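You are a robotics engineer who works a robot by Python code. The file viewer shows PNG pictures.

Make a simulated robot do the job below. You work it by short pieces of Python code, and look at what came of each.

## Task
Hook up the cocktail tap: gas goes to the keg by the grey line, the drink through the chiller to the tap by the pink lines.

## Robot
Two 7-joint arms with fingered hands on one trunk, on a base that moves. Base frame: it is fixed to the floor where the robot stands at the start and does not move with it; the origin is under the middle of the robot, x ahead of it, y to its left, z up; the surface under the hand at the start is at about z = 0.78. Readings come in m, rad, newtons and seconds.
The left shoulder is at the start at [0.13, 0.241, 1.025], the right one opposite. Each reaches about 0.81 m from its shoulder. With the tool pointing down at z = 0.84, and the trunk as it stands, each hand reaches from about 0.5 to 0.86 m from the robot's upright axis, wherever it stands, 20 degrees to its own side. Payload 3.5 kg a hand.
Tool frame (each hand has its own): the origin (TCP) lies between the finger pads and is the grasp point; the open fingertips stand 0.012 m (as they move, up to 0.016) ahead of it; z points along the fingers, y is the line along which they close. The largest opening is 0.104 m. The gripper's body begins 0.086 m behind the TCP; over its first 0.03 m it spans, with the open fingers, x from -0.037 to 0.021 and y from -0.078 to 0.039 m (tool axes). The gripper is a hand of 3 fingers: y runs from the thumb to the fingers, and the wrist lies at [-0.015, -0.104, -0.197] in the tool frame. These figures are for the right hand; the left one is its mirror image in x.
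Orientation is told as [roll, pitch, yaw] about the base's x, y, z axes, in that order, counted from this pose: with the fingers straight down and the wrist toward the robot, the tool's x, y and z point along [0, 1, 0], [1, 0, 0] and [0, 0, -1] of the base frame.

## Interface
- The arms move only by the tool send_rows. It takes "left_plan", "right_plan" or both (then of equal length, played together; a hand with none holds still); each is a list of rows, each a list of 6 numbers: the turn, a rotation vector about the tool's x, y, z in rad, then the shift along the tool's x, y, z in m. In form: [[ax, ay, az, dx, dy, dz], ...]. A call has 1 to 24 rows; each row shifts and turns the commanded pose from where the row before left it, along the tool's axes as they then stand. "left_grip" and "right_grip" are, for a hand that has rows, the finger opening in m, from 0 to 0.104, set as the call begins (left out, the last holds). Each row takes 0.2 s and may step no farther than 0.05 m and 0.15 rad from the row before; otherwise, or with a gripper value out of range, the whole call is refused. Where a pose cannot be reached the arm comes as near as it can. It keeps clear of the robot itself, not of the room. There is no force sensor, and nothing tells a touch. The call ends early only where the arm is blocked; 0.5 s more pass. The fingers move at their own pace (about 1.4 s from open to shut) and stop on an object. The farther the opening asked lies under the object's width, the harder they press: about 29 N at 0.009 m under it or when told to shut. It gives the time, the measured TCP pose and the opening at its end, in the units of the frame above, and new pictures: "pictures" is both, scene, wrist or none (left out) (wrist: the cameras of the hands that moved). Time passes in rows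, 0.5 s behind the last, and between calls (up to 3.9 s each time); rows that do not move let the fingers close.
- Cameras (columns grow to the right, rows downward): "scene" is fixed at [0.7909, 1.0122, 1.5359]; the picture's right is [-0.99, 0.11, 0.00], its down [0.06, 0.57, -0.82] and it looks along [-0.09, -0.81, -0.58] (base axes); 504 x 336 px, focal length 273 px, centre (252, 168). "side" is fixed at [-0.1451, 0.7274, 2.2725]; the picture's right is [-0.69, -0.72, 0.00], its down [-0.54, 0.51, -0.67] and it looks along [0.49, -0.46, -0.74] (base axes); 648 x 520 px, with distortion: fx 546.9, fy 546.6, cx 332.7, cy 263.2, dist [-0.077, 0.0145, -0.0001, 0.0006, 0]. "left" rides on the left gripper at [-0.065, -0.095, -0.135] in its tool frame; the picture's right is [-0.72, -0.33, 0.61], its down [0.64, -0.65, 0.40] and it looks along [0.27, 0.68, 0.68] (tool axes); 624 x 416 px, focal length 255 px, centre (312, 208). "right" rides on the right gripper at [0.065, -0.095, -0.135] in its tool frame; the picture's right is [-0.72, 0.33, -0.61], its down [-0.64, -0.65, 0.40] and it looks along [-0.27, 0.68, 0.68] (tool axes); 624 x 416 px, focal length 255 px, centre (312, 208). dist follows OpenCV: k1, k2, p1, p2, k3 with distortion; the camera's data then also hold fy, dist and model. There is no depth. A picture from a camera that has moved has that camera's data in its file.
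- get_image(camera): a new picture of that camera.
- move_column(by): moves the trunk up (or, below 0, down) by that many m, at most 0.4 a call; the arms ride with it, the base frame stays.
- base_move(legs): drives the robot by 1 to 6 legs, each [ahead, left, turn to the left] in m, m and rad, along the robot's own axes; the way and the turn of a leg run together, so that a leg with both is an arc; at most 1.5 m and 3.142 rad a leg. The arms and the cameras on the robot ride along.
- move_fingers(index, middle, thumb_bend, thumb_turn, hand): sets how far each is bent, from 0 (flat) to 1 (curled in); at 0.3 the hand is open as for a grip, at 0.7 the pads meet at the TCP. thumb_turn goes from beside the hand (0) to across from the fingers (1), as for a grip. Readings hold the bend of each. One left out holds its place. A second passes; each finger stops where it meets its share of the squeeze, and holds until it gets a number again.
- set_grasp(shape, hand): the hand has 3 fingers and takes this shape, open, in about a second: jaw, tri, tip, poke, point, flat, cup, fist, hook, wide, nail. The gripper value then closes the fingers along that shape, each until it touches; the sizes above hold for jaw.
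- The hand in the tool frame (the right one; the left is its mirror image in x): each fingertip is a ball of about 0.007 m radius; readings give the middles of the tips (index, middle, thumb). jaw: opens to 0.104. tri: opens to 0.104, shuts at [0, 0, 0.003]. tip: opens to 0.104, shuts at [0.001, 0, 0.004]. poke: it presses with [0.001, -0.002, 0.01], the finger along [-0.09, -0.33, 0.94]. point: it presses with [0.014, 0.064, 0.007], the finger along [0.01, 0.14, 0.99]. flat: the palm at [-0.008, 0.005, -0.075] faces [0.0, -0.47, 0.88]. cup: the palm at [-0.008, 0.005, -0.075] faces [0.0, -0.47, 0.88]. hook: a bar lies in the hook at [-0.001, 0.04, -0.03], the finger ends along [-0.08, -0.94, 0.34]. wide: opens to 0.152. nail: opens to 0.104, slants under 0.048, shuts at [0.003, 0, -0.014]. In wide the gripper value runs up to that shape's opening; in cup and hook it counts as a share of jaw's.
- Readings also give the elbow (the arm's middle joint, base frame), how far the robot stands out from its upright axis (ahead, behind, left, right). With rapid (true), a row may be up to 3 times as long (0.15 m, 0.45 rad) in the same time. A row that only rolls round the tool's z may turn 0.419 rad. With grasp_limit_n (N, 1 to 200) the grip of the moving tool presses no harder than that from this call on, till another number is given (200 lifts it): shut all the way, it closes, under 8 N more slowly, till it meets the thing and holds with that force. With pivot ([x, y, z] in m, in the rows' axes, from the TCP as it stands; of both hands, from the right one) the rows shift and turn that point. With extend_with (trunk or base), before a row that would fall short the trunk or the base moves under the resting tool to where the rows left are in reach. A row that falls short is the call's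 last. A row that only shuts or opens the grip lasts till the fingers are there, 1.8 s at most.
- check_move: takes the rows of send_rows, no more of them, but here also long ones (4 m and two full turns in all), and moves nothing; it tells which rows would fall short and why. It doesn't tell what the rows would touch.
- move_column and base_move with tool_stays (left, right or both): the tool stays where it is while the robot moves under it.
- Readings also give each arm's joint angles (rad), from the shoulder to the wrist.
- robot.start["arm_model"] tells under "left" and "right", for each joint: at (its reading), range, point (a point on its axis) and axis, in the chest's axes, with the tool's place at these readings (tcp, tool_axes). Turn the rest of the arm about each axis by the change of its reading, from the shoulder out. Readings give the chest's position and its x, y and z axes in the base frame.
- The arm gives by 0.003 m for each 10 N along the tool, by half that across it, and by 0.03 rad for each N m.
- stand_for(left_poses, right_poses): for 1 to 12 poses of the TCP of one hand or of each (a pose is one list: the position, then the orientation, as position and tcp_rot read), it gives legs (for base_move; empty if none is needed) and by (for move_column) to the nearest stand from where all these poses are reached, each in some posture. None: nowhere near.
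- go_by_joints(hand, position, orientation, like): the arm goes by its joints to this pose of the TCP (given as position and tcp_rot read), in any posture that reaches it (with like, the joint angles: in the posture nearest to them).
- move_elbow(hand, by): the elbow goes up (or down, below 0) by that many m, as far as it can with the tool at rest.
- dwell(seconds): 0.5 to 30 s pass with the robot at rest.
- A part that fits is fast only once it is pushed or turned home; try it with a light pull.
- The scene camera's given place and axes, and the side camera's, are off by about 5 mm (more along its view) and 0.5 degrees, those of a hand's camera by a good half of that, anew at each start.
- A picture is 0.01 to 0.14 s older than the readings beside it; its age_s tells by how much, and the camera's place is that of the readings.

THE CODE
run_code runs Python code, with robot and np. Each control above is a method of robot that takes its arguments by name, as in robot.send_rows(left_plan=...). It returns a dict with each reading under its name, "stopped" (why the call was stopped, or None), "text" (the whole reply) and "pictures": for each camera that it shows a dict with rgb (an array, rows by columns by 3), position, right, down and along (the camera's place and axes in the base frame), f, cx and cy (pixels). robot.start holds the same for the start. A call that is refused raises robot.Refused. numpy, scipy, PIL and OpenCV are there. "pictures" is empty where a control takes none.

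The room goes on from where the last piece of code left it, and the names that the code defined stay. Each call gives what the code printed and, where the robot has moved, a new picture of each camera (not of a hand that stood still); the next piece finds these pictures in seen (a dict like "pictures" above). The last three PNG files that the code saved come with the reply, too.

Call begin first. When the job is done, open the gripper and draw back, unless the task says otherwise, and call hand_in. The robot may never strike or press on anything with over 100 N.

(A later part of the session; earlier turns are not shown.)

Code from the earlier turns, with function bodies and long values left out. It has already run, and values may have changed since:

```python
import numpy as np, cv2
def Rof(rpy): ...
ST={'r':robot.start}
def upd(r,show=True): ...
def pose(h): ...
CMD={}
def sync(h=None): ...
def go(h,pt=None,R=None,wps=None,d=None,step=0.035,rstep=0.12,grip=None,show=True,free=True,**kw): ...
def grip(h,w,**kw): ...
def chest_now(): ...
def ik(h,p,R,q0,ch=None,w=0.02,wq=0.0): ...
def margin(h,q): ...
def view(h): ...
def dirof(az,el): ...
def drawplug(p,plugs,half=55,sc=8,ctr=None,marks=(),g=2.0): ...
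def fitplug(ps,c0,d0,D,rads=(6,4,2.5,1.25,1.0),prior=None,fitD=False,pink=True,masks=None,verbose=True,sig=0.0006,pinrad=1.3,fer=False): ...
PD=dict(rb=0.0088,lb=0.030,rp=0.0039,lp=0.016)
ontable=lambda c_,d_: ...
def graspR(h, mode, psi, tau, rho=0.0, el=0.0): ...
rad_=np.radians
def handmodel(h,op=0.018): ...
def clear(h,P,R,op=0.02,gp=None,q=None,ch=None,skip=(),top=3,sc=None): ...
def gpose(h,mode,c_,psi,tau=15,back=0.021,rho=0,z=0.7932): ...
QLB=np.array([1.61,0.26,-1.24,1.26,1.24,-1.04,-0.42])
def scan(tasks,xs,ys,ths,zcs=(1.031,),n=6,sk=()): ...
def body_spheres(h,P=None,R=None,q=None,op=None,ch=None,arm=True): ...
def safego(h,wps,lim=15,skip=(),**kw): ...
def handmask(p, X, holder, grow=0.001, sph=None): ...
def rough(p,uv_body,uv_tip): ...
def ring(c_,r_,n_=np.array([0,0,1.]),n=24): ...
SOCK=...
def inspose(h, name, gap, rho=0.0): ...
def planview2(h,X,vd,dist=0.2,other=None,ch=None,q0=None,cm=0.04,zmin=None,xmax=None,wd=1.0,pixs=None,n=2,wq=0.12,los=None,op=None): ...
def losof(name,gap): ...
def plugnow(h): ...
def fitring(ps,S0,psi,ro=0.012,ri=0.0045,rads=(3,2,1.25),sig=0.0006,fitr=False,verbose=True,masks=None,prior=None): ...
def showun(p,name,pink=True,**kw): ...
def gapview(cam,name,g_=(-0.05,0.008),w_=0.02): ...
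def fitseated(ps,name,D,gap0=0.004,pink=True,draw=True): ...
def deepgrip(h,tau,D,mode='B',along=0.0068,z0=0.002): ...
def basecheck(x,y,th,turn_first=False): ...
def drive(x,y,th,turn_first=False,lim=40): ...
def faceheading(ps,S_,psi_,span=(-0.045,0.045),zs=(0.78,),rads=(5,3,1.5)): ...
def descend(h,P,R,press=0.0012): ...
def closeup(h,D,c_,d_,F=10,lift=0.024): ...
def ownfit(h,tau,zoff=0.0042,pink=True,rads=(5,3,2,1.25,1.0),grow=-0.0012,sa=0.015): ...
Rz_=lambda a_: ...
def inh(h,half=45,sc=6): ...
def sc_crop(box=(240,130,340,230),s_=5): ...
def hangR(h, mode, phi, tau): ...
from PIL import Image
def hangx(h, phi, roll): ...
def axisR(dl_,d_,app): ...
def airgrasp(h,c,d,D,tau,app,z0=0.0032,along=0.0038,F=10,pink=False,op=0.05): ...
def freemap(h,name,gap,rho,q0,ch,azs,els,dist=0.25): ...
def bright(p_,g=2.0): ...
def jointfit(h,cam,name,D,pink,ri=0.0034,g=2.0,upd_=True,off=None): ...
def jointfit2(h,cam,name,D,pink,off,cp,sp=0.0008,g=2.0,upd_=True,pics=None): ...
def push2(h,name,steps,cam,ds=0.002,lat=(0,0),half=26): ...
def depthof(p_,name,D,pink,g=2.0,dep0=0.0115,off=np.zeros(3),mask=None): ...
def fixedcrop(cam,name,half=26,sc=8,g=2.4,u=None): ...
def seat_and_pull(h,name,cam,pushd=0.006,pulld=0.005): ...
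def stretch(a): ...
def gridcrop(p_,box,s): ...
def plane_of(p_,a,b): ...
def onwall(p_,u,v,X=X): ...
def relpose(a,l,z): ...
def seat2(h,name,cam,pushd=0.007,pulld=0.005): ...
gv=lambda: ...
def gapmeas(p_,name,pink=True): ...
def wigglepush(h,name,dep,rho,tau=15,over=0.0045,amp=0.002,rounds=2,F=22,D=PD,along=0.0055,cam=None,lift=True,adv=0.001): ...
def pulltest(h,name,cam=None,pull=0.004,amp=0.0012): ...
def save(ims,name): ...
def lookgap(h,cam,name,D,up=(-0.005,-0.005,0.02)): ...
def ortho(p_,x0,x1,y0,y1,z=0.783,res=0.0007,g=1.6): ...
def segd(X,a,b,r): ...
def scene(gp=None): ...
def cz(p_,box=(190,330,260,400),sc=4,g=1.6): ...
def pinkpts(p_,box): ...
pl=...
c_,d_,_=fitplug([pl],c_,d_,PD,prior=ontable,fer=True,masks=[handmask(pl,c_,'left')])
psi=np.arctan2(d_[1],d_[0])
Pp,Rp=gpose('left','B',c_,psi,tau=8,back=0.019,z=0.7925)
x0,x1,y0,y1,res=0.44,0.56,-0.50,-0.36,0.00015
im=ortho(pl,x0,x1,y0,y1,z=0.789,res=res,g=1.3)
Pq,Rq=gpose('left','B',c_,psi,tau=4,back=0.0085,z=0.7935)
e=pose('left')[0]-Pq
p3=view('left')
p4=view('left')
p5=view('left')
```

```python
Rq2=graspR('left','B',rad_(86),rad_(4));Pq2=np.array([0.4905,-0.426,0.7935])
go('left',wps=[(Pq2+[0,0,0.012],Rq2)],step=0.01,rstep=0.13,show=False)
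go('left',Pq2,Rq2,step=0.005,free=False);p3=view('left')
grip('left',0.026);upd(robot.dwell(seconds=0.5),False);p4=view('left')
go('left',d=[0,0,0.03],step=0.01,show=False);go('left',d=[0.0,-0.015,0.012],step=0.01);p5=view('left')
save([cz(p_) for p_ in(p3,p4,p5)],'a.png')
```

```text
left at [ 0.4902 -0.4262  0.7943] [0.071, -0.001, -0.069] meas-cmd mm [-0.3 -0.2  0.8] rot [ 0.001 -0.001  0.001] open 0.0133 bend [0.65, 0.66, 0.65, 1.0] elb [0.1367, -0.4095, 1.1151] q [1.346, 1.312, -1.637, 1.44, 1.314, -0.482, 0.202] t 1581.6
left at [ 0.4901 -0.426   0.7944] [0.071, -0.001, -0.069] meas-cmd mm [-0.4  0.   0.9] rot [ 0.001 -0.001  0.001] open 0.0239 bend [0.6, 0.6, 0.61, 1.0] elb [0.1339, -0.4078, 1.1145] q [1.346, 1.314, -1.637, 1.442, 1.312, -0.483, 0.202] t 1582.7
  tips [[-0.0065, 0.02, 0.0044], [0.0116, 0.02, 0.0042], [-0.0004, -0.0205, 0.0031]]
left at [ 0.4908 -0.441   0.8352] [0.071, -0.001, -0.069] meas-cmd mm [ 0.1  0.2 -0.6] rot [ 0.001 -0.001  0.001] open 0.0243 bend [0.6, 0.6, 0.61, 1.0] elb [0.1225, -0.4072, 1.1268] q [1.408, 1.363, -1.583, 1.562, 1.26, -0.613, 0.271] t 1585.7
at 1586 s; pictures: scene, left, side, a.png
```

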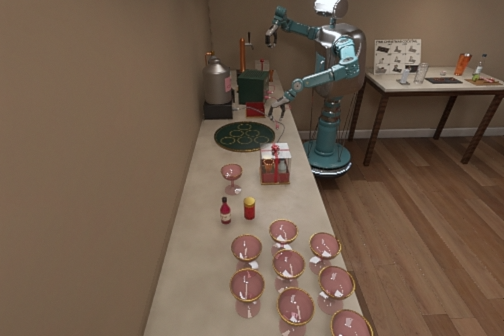

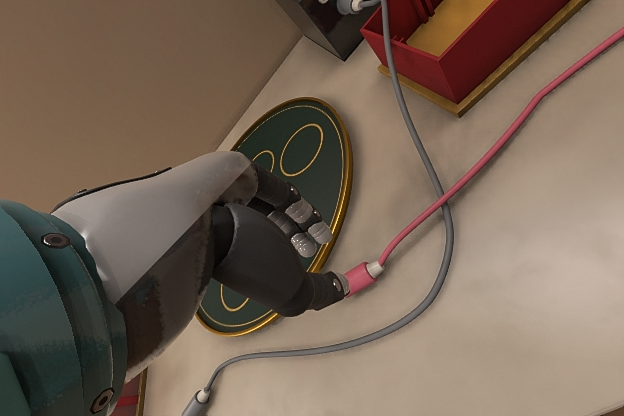

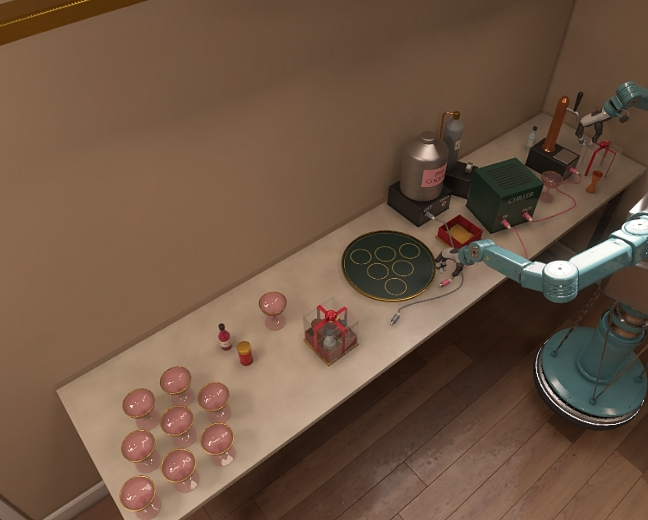

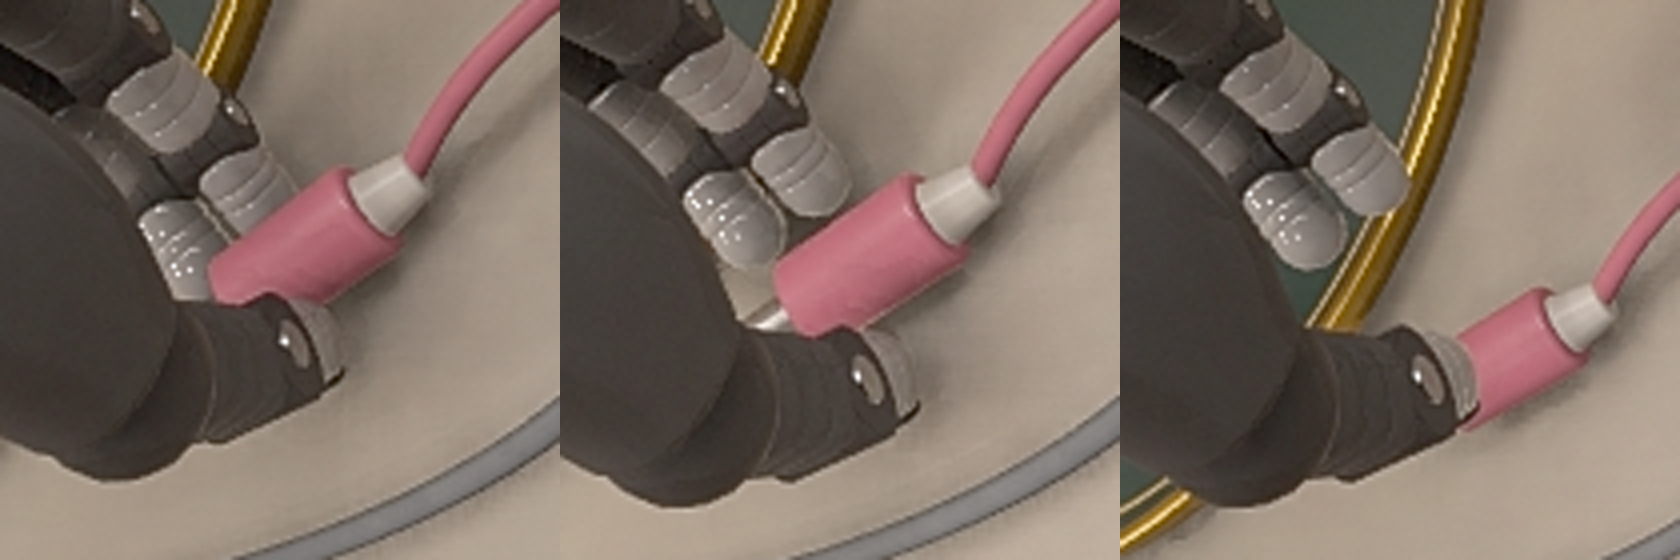

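```python
go('left',d=[0.0,0.025,0.02],step=0.012,show=False);pl=view('left')
c_,d_=np.array([0.488,-0.434,0.789]),dirof(rad_(78),0)
c_,d_,_=fitplug([pl,p4],c_,d_,PD,prior=ontable,fer=True,masks=[handmask(pl,c_,'left'),handmask(p4,c_,'left')])
psi=np.arctan2(d_[1],d_[0]);print(c_,np.degrees(psi))
save([drawplug(p_,[(c_,d_,PD)],half=40,sc=8,g=1.5) for p_ in(pl,p4)],'a.png')
Pp,Rp=gpose('left','B',c_,psi,tau=8,back=0.019,z=0.7925);print(clear('left',Pp,Rp,0.024))
Pcar=np.array([0.48,-0.61,0.90]);Rcar=graspR('left','B',rad_(15),rad_(8),rad_(15))
out=scan([('left',Pp,Rp,QLB),('left',Pcar,Rcar,QLB)],(-0.12,-0.06),(-0.88,-0.82,-0.76),(-0.24,),zcs=(1.16,),n=8)
```

```text
plug c [ 0.4882 -0.4341  0.7886] az/el deg [78.2 -0.4] n [(56, 17), (59, 6)] med px 0.16  [[0.3, 0.4, -1.8], [-0.3, -0.4, 0.0]]
[ 0.4882 -0.4341  0.7886] 78.22613768776652
[(0.7, 'table', 'index'), (9.8, 'tray', 'middle'), (116.7, 'redbox', 'index')]
(0.89, (-0.12, -0.82, -0.24, 1.16), [[0.54, 1.33, -0.7, 1.62, 0.9, -0.7, 0.45], [0.65, 1.09, -0.38, 1.59, 1.8, -1.05, -1.04]])
(0.86, (-0.12, -0.88, -0.24, 1.16), [[0.46, 1.38, -0.65, 1.47, 1.15, -0.58, 0.18], [0.56, 1.13, -0.25, 1.47, 1.9, -1.15, -1.21]])
(0.79, (-0.12, -0.76, -0.24, 1.16), [[0.68, 1.25, -0.83, 1.73, 0.74, -0.83, 0.63], [0.77, 1.02, -0.55, 1.67, 1.68, -0.97, -0.86]])
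(0.77, (-0.06, -0.88, -0.24, 1.16), [[0.33, 1.63, -0.8, 1.72, 0.91, -0.36, 0.64], [0.06, 1.23, 0.12, 1.75, 1.97, -1.03, -1.16]])
(0.65, (-0.06, -0.82, -0.24, 1.16), [[0.34, 1.55, -0.73, 1.86, 0.7, -0.57, 0.83], [0.29, 1.26, -0.19, 1.87, 1.88, -0.87, -0.98]])
(0.54, (-0.06, -0.76, -0.24, 1.16), [[0.42, 1.41, -0.72, 1.97, 0.6, -0.8, 0.88], [0.52, 1.16, -0.41, 1.94, 1.64, -0.86, -0.74]])
at 1587 s; pictures: scene, left, side, a.png
```

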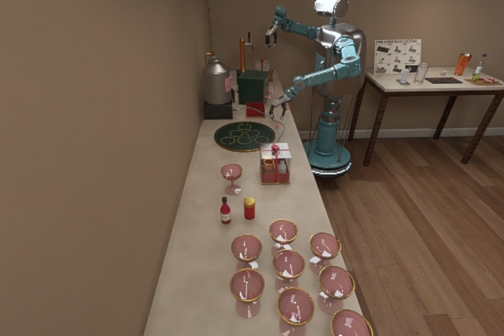

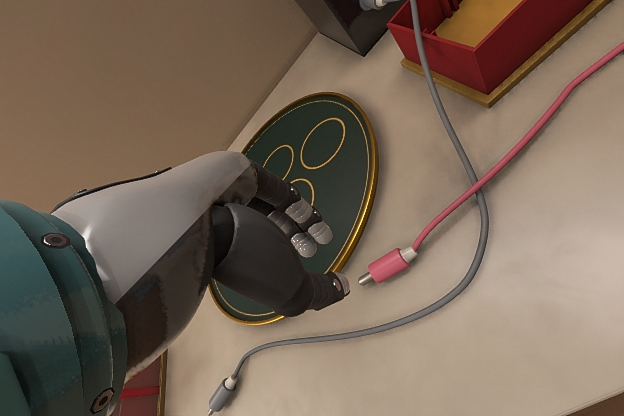

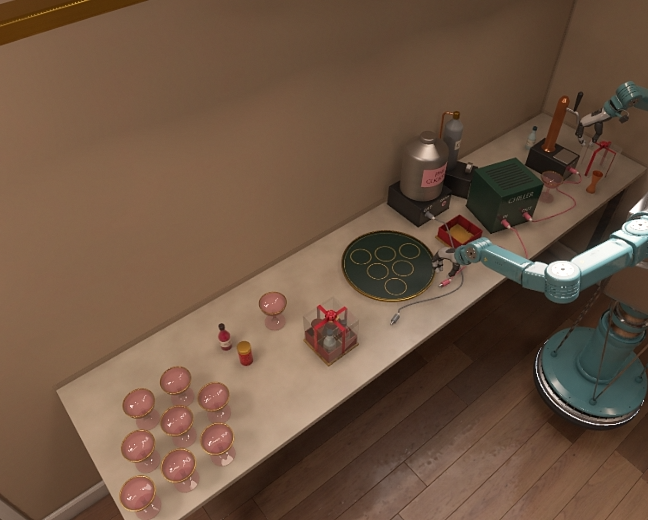

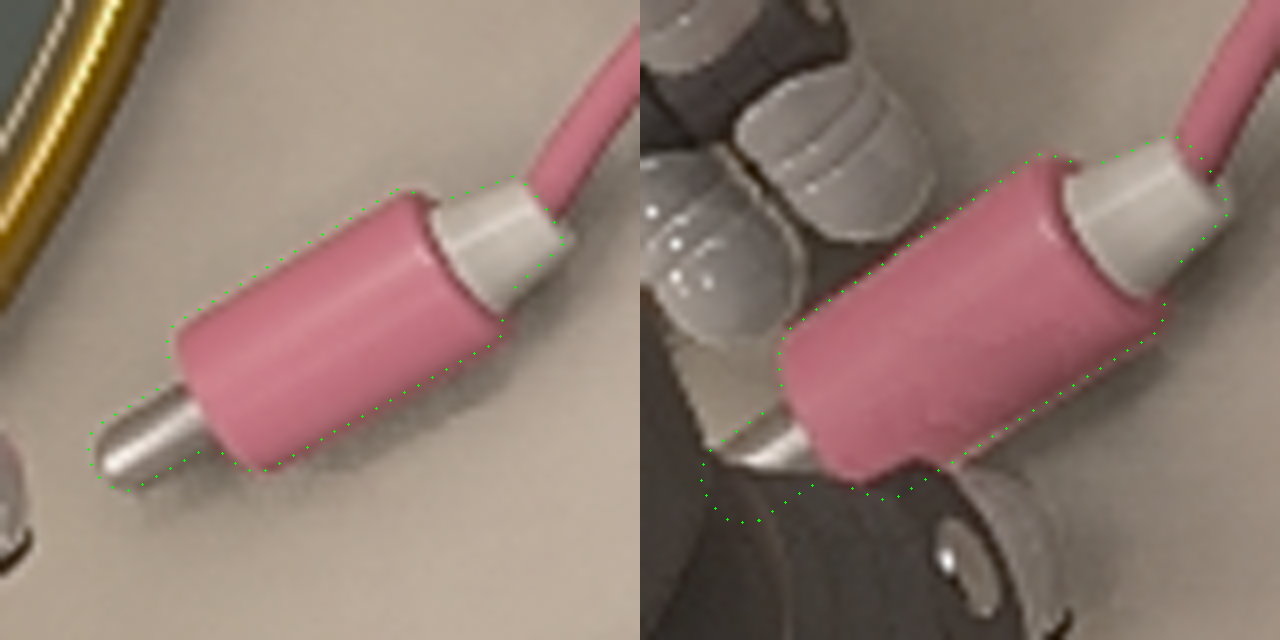

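```python
Ypose=(c_.copy(),d_.copy())
safego('left',[(np.array([0.45,-0.56,0.99]),Rof([0.1,-0.1,-0.9]))],lim=30)
STI=(0.08,-0.76,-0.24)
if drive(*STI,turn_first=True):
    sync()
    S_,psi_=SOCK['DRINK'];e_=dirof(psi_,0)
    deepgrip('left',8,PD,'B',along=0.004,z0=0.0038);Pi,Ri=inspose('left','DRINK',0.004,25)
    qI,er,_=ik('left',Pi,Ri,ST['r']['left_joint angles'],chest_now());print(np.round(qI,2),margin('left',qI).min(),clear('left',Pi,Ri,0.014,q=qI,top=5))
    O_=body_spheres('left',Pi,Ri,qI,0.014,chest_now())
    VS=planview2('right',S_-0.006*e_,dirof(psi_+rad_(74),rad_(-56)),dist=0.32,other=O_,q0=np.array([1.6,0.0,-1.25,0.7,1.5,-0.9,-0.1]),los=losof('DRINK',0.004),n=4,cm=0.04,wd=4,op=0.01,pixs=[(173,220),(120,320),(110,120),(120,220)])
```

```text
seg 0 ikerr 0.0001 margin 0.70 q [ 1.59  1.46 -1.35  1.82  1.93 -0.98 -0.68] [(66.3, 'tray', 'middle'), (76.5, 'table', 'index'), (123.3, 'redbox', 'index')] other 371
left at [ 0.4466 -0.5619  0.9904] [0.106, -0.096, -0.904] meas-cmd mm [-3.4 -1.9  0.4] rot [ 0.007 -0.002 -0.003] open 0.0243 bend [0.6, 0.6, 0.61, 1.0] elb [0.0981, -0.396, 1.1547] q [1.566, 1.473, -1.318, 1.834, 1.918, -0.979, -0.67] t 1588.5
base path [(54, 'chiller'), (122, 'keg'), (124, 'tower')]
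t 1591.5 stopped None base [0.0819, -0.7595, -0.239] trunk [-0.254, 0.5]
  left [0.6397, -0.5129, 0.9902] [0.103, -0.096, -1.14] open 0.0243 elb [0.3364, -0.2711, 1.1537] q [1.566, 1.473, -1.319, 1.831, 1.92, -0.979, -0.67]
  right [0.4744, -1.0424, 1.1014] [0.039, 0.17, 0.107] open 0.0105 elb [0.2499, -1.274, 1.1942] q [1.873, 0.88, -1.173, 2.047, 1.548, -1.63, 0.84]
[ 0.92  0.61 -0.66  1.14  1.88 -1.12 -1.45] 0.8831807650222756 [(21.8, 'kegstand', 'middle'), (29.3, 'keg', 'palm'), (30.5, 'redbox', 'thumb'), (32.1, 'plugkGAS', 'thumb'), (37.2, 'table', 'thumb')]
view right P [ 0.737 -0.917  0.966] rpy [0.35 0.11 0.09] q [ 1.65  0.09 -1.32  0.74  1.47 -1.05  0.4 ] pix [118. 218.] dist 0.353 az/el [ 69. -56.] cost 0.10 occ [0 0 0] [(38.4, 'gauge', 'middle'), (38.5, 'bottle', 'index')] other 173
view right P [ 0.722 -0.945  0.956] rpy [0.11 0.24 0.16] q [ 1.72 -0.04 -1.39  0.51  1.43 -1.23  0.19] pix [101. 122.] dist 0.344 az/el [ 68. -56.] cost 0.76 occ [0 0 1] [(39.0, 'chiller', 'thumb'), (39.4, 'gauge', 'index')] other 190
view right P [ 0.729 -0.903  0.986] rpy [0.39 0.03 0.33] q [ 1.63  0.08 -1.19  0.69  1.57 -1.09  0.06] pix [168. 220.] dist 0.375 az/el [ 66. -55.] cost 1.04 occ [0 0 1] [(36.7, 'bottle', 'middle'), (41.6, 'chiller', 'thumb')] other 168
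view right P [ 0.767 -0.823  1.047] rpy [ 0.11 -0.5   0.89] q [ 1.66 -0.15 -0.98  0.34  1.92 -0.95 -0.97] pix [107. 325.] dist 0.359 az/el [ 63. -55.] cost 1.20 occ [0 0 1] [(38.9, 'bottle', 'middle'), (42.7, 'keg', 'index')] other 158
at 1592 s; pictures: scene, right, left, side
```

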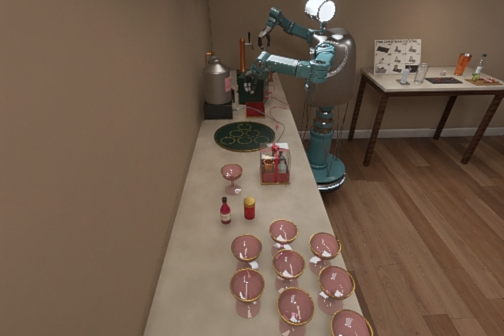

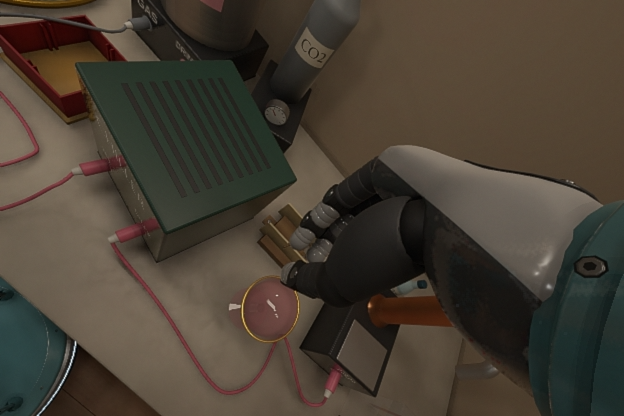

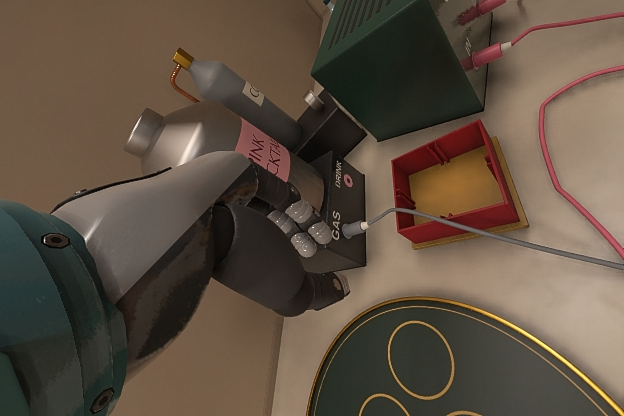

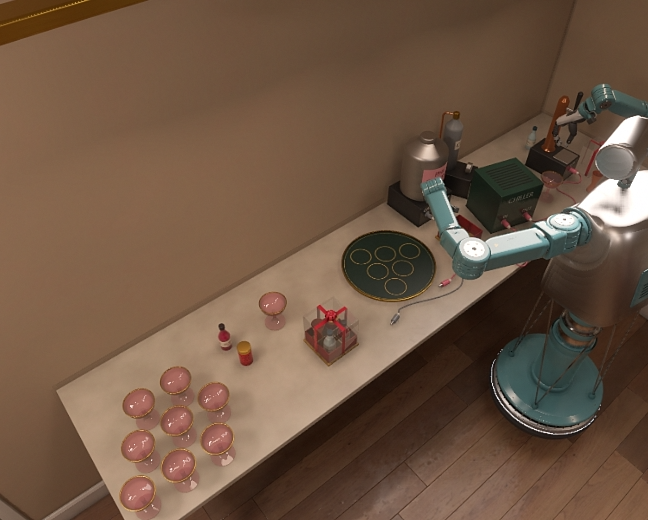

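```python
PvD=np.array([0.737,-0.917,0.970]);RvD=Rof([0.35,0.11,0.09])
ok=safego('right',[(np.array([0.66,-0.96,1.05]),RvD),(PvD+[-0.01,0,0.05],RvD),(PvD,RvD)],lim=25)
P1,R1=inspose('left','DRINK',0.012,25)
ok=safego('left',[(np.array([0.64,-0.66,0.92]),R1),(P1+[-0.003,0.01,0.045],R1),(P1,R1)],lim=12,grip=0.014)
pl=view('left');pr=view('right')
S2=fitring([bright(pl,2),bright(pr,2)],S_,psi_,ri=0.0045,masks=[handmask(pl,S_,'left'),None]);print(np.round((S2-S_)*1000,1))
save([drawplug(p_,[(*plugnow('left'),PD)],half=hf,sc=sc_,g=2.4,ctr=S_-0.02*e_,marks=[ring(S_,0.012,e_)]) for p_,hf,sc_ in((pl,60,6),(pr,36,10))],'a.png')
```

```text
seg 0 ikerr 0.0000 margin 0.41 q [ 1.72  0.44 -1.24  1.32  1.44 -1.25  0.67] [(71.3, 'chiller', 'middle'), (126.6, 'bottle', 'index'), (136.0, 'tower', 'forearm')] other 371
 seg 1 ikerr 0.0001 margin 0.53 q [ 1.72  0.12 -1.26  0.82  1.44 -1.16  0.47] [(47.2, 'bottle', 'index'), (61.3, 'chiller', 'thumb')] other 356
 seg 2 ikerr 0.0000 margin 0.48 q [ 1.64  0.08 -1.27  0.73  1.42 -1.08  0.4 ] [(38.4, 'bottle', 'index'), (42.5, 'gauge', 'middle'), (48.9, 'chiller', 'thumb')] other 352
right at [ 0.7389 -0.916   0.9713] [0.347, 0.112, 0.09] meas-cmd mm [1.9 1.  1.3] rot [-0.003  0.002  0.   ] open 0.0105 bend [0.66, 0.66, 0.66, 1.0] elb [0.3947, -1.0761, 1.1363] q [1.634, 0.058, -1.222, 0.696, 1.382, -1.1, 0.375] t 1594.2
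 seg 0 ikerr 0.0001 margin 0.47 q [ 1.25  1.12 -1.25  1.6   2.39 -0.86 -1.43] [(65.7, 'redbox', 'thumb'), (80.8, 'plugkGAS', 'thumb'), (89.0, 'keg', 'middle')] other 228
 seg 1 ikerr 0.0000 margin 0.49 q [ 1.24  0.87 -1.25  1.32  2.34 -0.88 -1.49] [(35.6, 'kegstand', 'middle'), (37.4, 'redbox', 'thumb'), (62.3, 'plugkGAS', 'thumb')] other 171
 seg 2 ikerr 0.0000 margin 0.52 q [ 1.16  0.78 -1.22  1.2   2.34 -0.88 -1.59] [(22.4, 'redbox', 'thumb'), (29.8, 'kegstand', 'middle')] other 172
left at [ 0.6866 -0.7202  0.8332] [0.139, -0.436, -1.649] meas-cmd mm [ 0.1  0.5 -0.1] rot [ 0.     0.001 -0.003] open 0.012 bend [0.64, 0.64, 0.65, 1.0] elb [0.4544, -0.4071, 1.0444] q [1.206, 0.791, -1.306, 1.197, 2.414, -0.859, -1.625] t 1597.3
ring [ 0.7342 -0.7251  0.8279] r [0.012  0.0045] n [1, 60] med 0.19 [[-0.0, -0.0, -0.0], [0.0, 0.0, -0.0]]
[ 0.4  0.7 -2. ]
at 1597 s; pictures: scene, right, left, side, a.png
```

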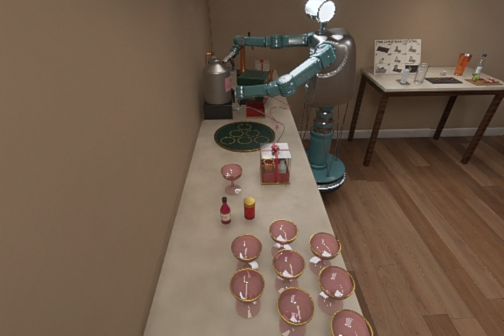

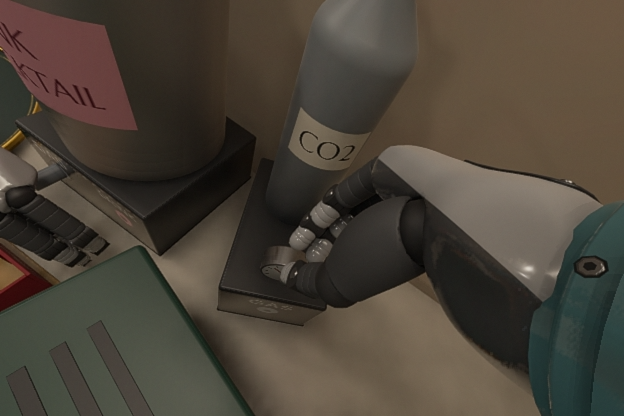

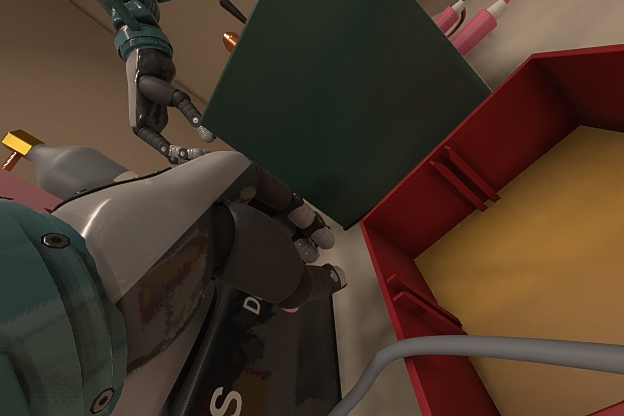

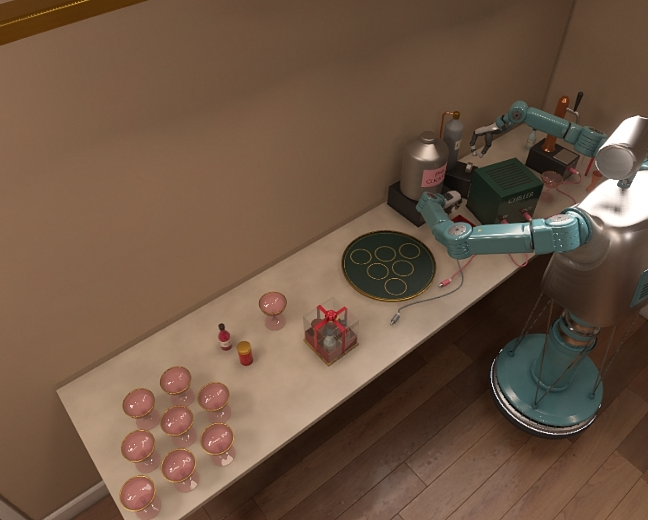

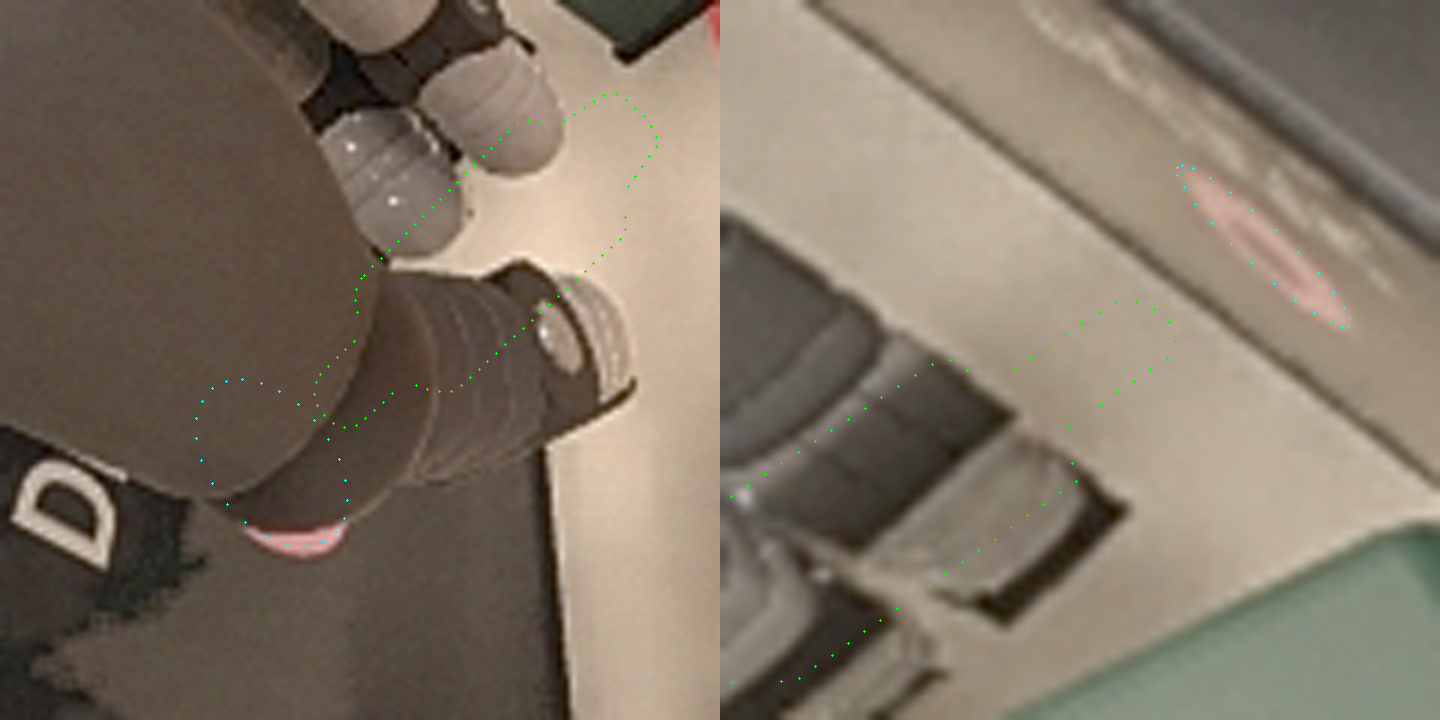

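```python
ps_=[pr]
for dd in([-0.003,0.012,0.045],[-0.012,0.03,0.045],[-0.01,0.0,0.06],[-0.03,0.03,0.07]):
    go('left',P1+dd,R1,show=False);p_=view('left');ps_.append(p_)
ms=[None]+[handmask(p_,S_,'left') for p_ in ps_[1:]]
S2=fitring([bright(p_,2) for p_ in ps_],S_,psi_,ri=0.0045,masks=ms,sig=0.0009);print(np.round((S2-S_)*1000,1))
save([drawplug(p_,[],half=30,sc=6,g=2.4,ctr=S_,marks=[ring(S2,0.012,e_)]) for p_ in ps_],'a.png')
```

```text
ring [ 0.7337 -0.7256  0.8299] r [0.012  0.0045] n [60, 72, 63, 72, 72] med 0.17 [[0.1, -0.4, -0.3], [-1.0, -0.2, 0.1], [0.0, -0.2, 0.1], [0.3, 0.7, -0.0], [0.5, 0.1, 0.2]]
[-0.1  0.2 -0. ]
at 1600 s; pictures: scene, left, side, a.png
```

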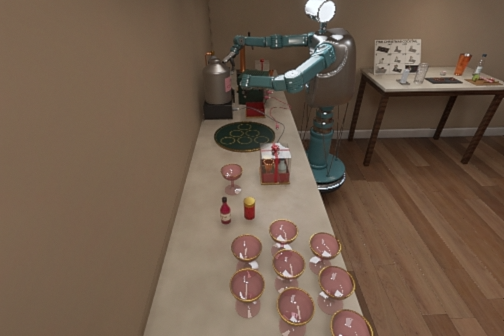

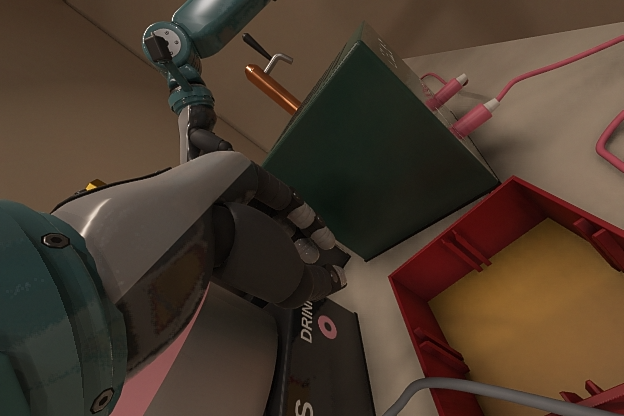

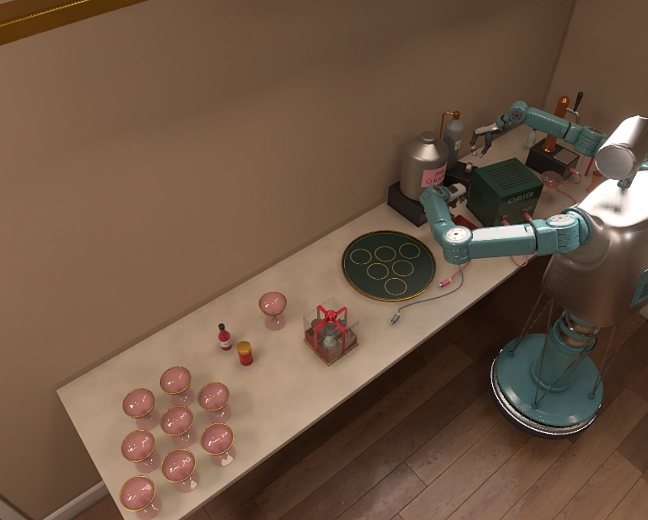

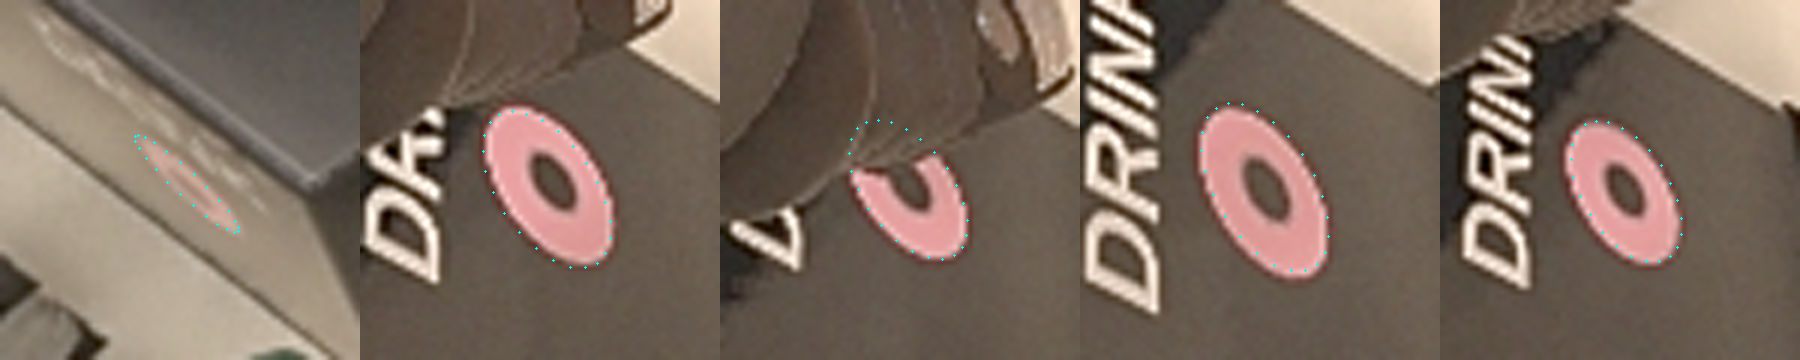

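```python
SOCK['DRINK']=(S2.copy(),psi_)
safego('right',[(PvD+[-0.005,0,0.07],RvD)],lim=25)
Rcar=graspR('left','B',rad_(5),rad_(8),rad_(18))
safego('left',[(np.array([0.645,-0.62,0.915]),Rcar)],lim=20)
STP=(-0.10,-0.78,-0.24)
if drive(*STP):
    sync();c_,d_=Ypose;psi=np.arctan2(d_[1],d_[0])
    Pp,Rp=gpose('left','B',c_,psi,tau=8,back=0.019,z=0.7925)
    if safego('left',[(Pp+[0,0.02,0.06],Rp)],lim=25,grip=0.025):
        pl=view('left')
        c_,d_,_=fitplug([pl],c_,d_,PD,prior=ontable,fer=True,masks=[handmask(pl,c_,'left')])
        save([drawplug(pl,[(c_,d_,PD)],half=40,sc=8,g=1.5)],'a.png')
```

```text
seg 0 ikerr 0.0000 margin 0.48 q [ 1.75  0.08 -1.2   0.73  1.41 -1.21  0.42] [(39.0, 'bottle', 'index'), (51.4, 'chiller', 'thumb')] other 199
right at [ 0.7315 -0.9158  1.0436] [0.345, 0.111, 0.09] meas-cmd mm [-0.5  1.2  3.6] rot [-0.005  0.001  0.001] open 0.0105 bend [0.66, 0.66, 0.66, 1.0] elb [0.3903, -1.0856, 1.1727] q [1.77, 0.077, -1.234, 0.735, 1.447, -1.206, 0.429] t 1601.0
 seg 0 ikerr 0.0000 margin 0.52 q [ 1.33  1.24 -1.33  1.71  2.23 -0.75 -1.21] [(55.3, 'redbox', 'thumb'), (69.7, 'plugkGAS', 'thumb')] other 226
left at [ 0.6437 -0.6208  0.9133] [0.142, -0.313, -1.484] meas-cmd mm [-1.3 -0.8 -1.7] rot [ 0.001 -0.002  0.   ] open 0.0121 bend [0.64, 0.64, 0.65, 1.0] elb [0.3883, -0.3064, 1.1151] q [1.354, 1.243, -1.375, 1.714, 2.241, -0.737, -1.227] t 1602.3
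base path [(43, 'bottle'), (60, 'chiller'), (63, 'redbox')]
t 1604.3 stopped None base [-0.107, -0.7815, -0.236] trunk [-0.254, 0.5]
  left [0.4594, -0.6407, 0.9124] [0.14, -0.313, -1.482] open 0.0121 elb [0.2023, -0.3268, 1.1129] q [1.354, 1.243, -1.375, 1.714, 2.241, -0.738, -1.229]
  right [0.5473, -0.9362, 1.0421] [0.347, 0.112, 0.091] open 0.0105 elb [0.2095, -1.0996, 1.1736] q [1.766, 0.073, -1.234, 0.724, 1.447, -1.203, 0.424]
 seg 0 ikerr 0.0002 margin 0.64 q [ 1.34  1.49 -1.49  1.81  0.97 -0.74  0.6 ] [(53.0, 'tray', 'middle'), (60.7, 'table', 'index'), (71.4, 'redbox', 'middle')] other 286
left at [ 0.4868 -0.4201  0.8522] [0.141, -0.009, -0.206] meas-cmd mm [-0.6 -2.1 -0.3] rot [-0.    -0.009 -0.001] open 0.0229 bend [0.6, 0.6, 0.61, 1.0] elb [0.1437, -0.2893, 1.1353] q [1.319, 1.491, -1.48, 1.817, 0.948, -0.742, 0.616] t 1607.0
plug c [ 0.4871 -0.4347  0.7886] az/el deg [78.2 -0.3] n [(57, 16)] med px 0.18
at 1607 s; pictures: scene, right, left, side, a.png
```

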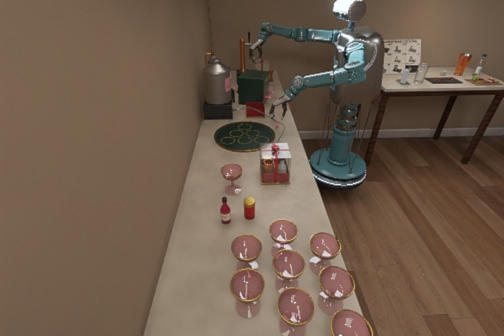

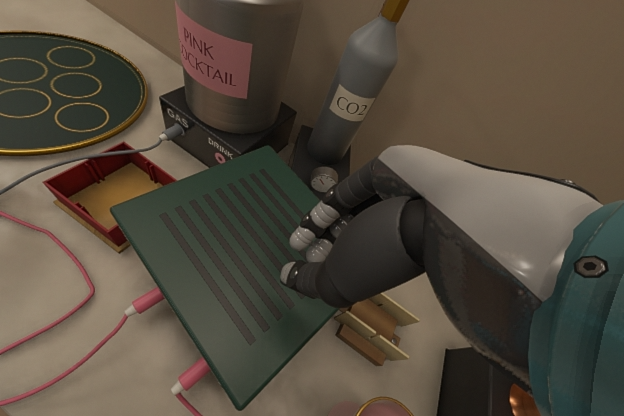

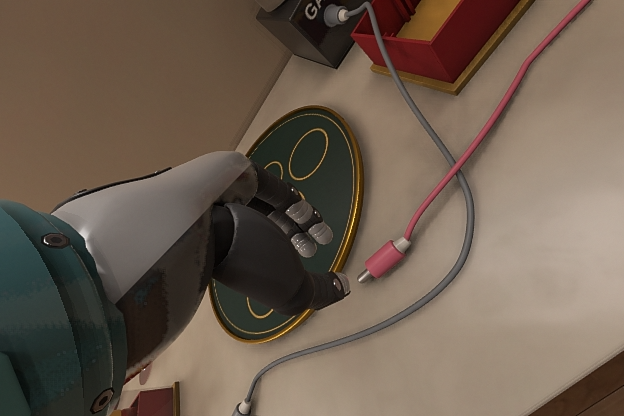

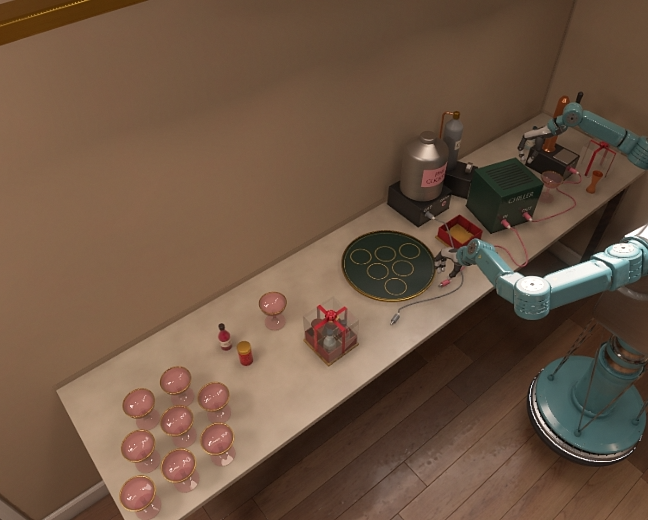

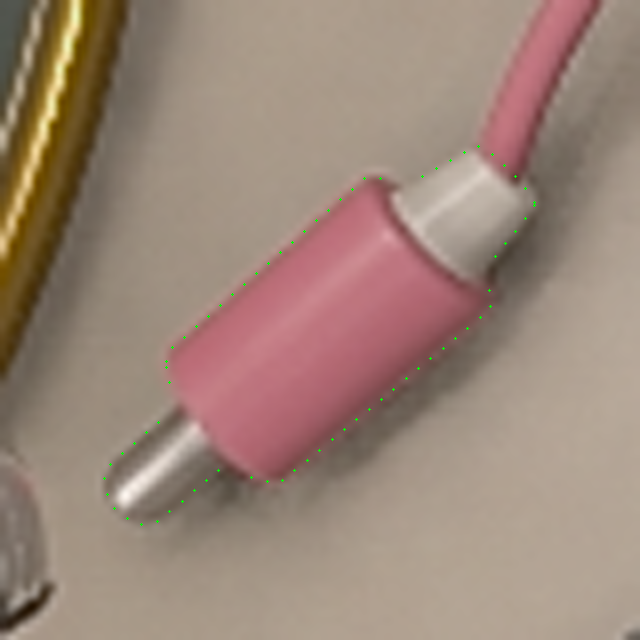

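```python
c_=np.array([0.4876,-0.4344,0.7887]);psi=np.arctan2(d_[1],d_[0])
Pp,Rp=gpose('left','B',c_,psi,tau=7,back=0.019,z=0.7925)
grip('left',0.026)
descend('left',Pp,Rp)
p3=view('left')
m=handmask(p3,c_,'left',grow=0.0)
c3,d3,_=fitplug([p3],c_,d_,PD,prior=ontable,fer=True,masks=[m],pinrad=0)
print('in tool',np.round(p3['R'].T@(c3-p3['P'])*1000,1),np.round(p3['R'].T@d3,3))
save([drawplug(p3,[(c3,d3,PD)],half=45,sc=8,g=1.5)],'a.png')
```

```text
left at [ 0.4869 -0.42    0.8522] [0.141, -0.009, -0.206] meas-cmd mm [-0.3 -1.4 -0.2] rot [-0.    -0.006 -0.   ] open 0.0235 bend [0.6, 0.6, 0.61, 1.0] elb [0.1442, -0.2883, 1.1365] q [1.319, 1.491, -1.48, 1.817, 0.949, -0.74, 0.613] t 1607.3
  tips [[-0.0064, 0.0198, 0.0042], [0.0106, 0.0204, 0.0035], [0.0007, -0.0213, 0.0028]]
  at [ 0.4 -0.3  1. ] cmd z 0.7930
  at [ 0.6 -0.3 -0.1] cmd z 0.7915
  at [ 0.  -0.7 -0.2] cmd z 0.7900
plug c [ 0.4867 -0.4345  0.7891] az/el deg [78.4 -0.1] n [(39, 0)] med px 0.15  
in tool [ 3.7 -1.2  4. ] [ 0.992 -0.005  0.125]
at 1614 s; pictures: scene, left, side, a.png
```

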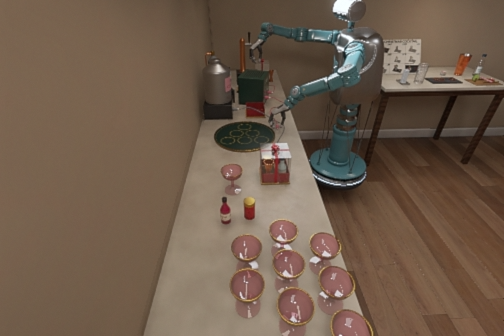

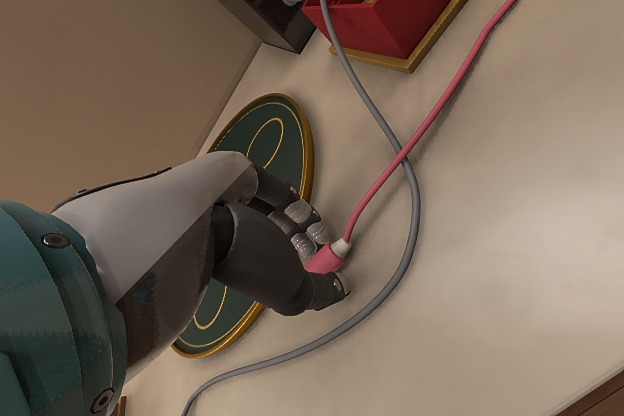

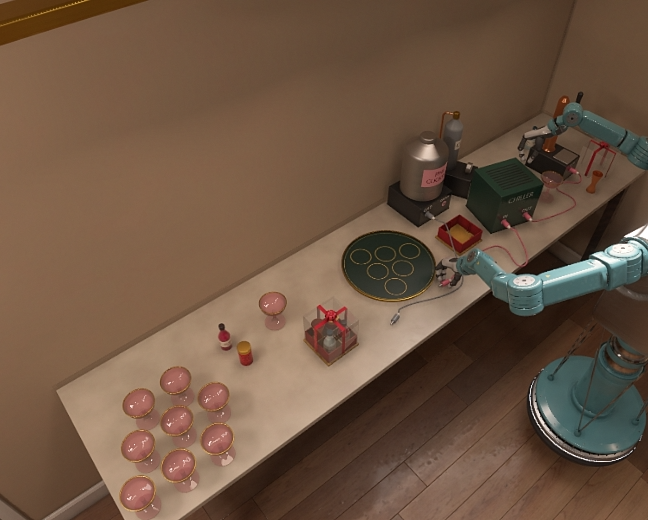

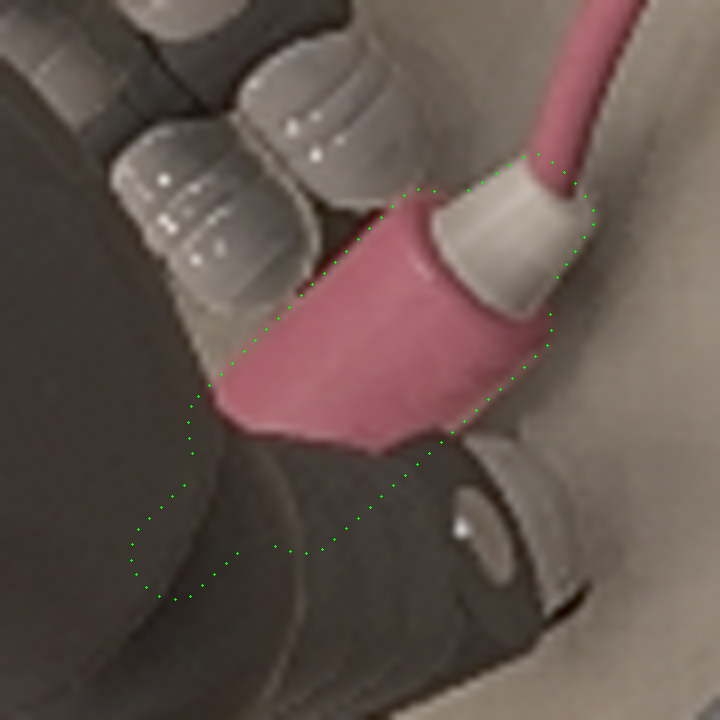

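```python
closeup('left',PD,c3,d3,F=8,lift=0.024)
im=ownfit('left',7,zoff=0.0036);save([im],'a.png')
```

```text
expected [ 3.7 -1.2  4. ] [ 0.992 -0.005  0.125]
left at [ 0.4864 -0.4396  0.7951] [0.123, -0.005, -0.206] meas-cmd mm [ 0.8 -1.9  5.1] rot [-0.    -0.005  0.   ] open 0.0103 bend [0.62, 0.65, 0.65, 1.0] elb [0.1685, -0.3021, 1.1199] q [1.318, 1.393, -1.639, 1.751, 0.78, -0.632, 0.808] t 1614.7
  tips [[-0.0056, 0.0172, 0.0059], [0.012, 0.0137, 0.0051], [0.0001, -0.016, 0.0036]]
left at [ 0.4859 -0.4382  0.8151] [0.125, 0.002, -0.21] meas-cmd mm [ 0.3 -0.5  1.1] rot [ 0.003  0.001 -0.004] open 0.0133 bend [0.66, 0.66, 0.64, 1.0] elb [0.1632, -0.2969, 1.126] q [1.353, 1.426, -1.611, 1.794, 0.845, -0.686, 0.747] t 1616.5
0.0133 [[-0.0059, 0.0115, 0.0043], [0.0104, 0.0127, 0.0041], [0.0006, -0.0161, 0.003]]
plug c [ 0.0049 -0.0028  0.0043] az/el deg [-4.9  6.9] n [(26, 0)] med px 0.13  
in hand c [ 4.9 -2.8  4.3] d [ 0.989 -0.085  0.121] tip [35.6 -5.4  8. ]
at 1616 s; pictures: scene, left, side, p.png, a.png
```

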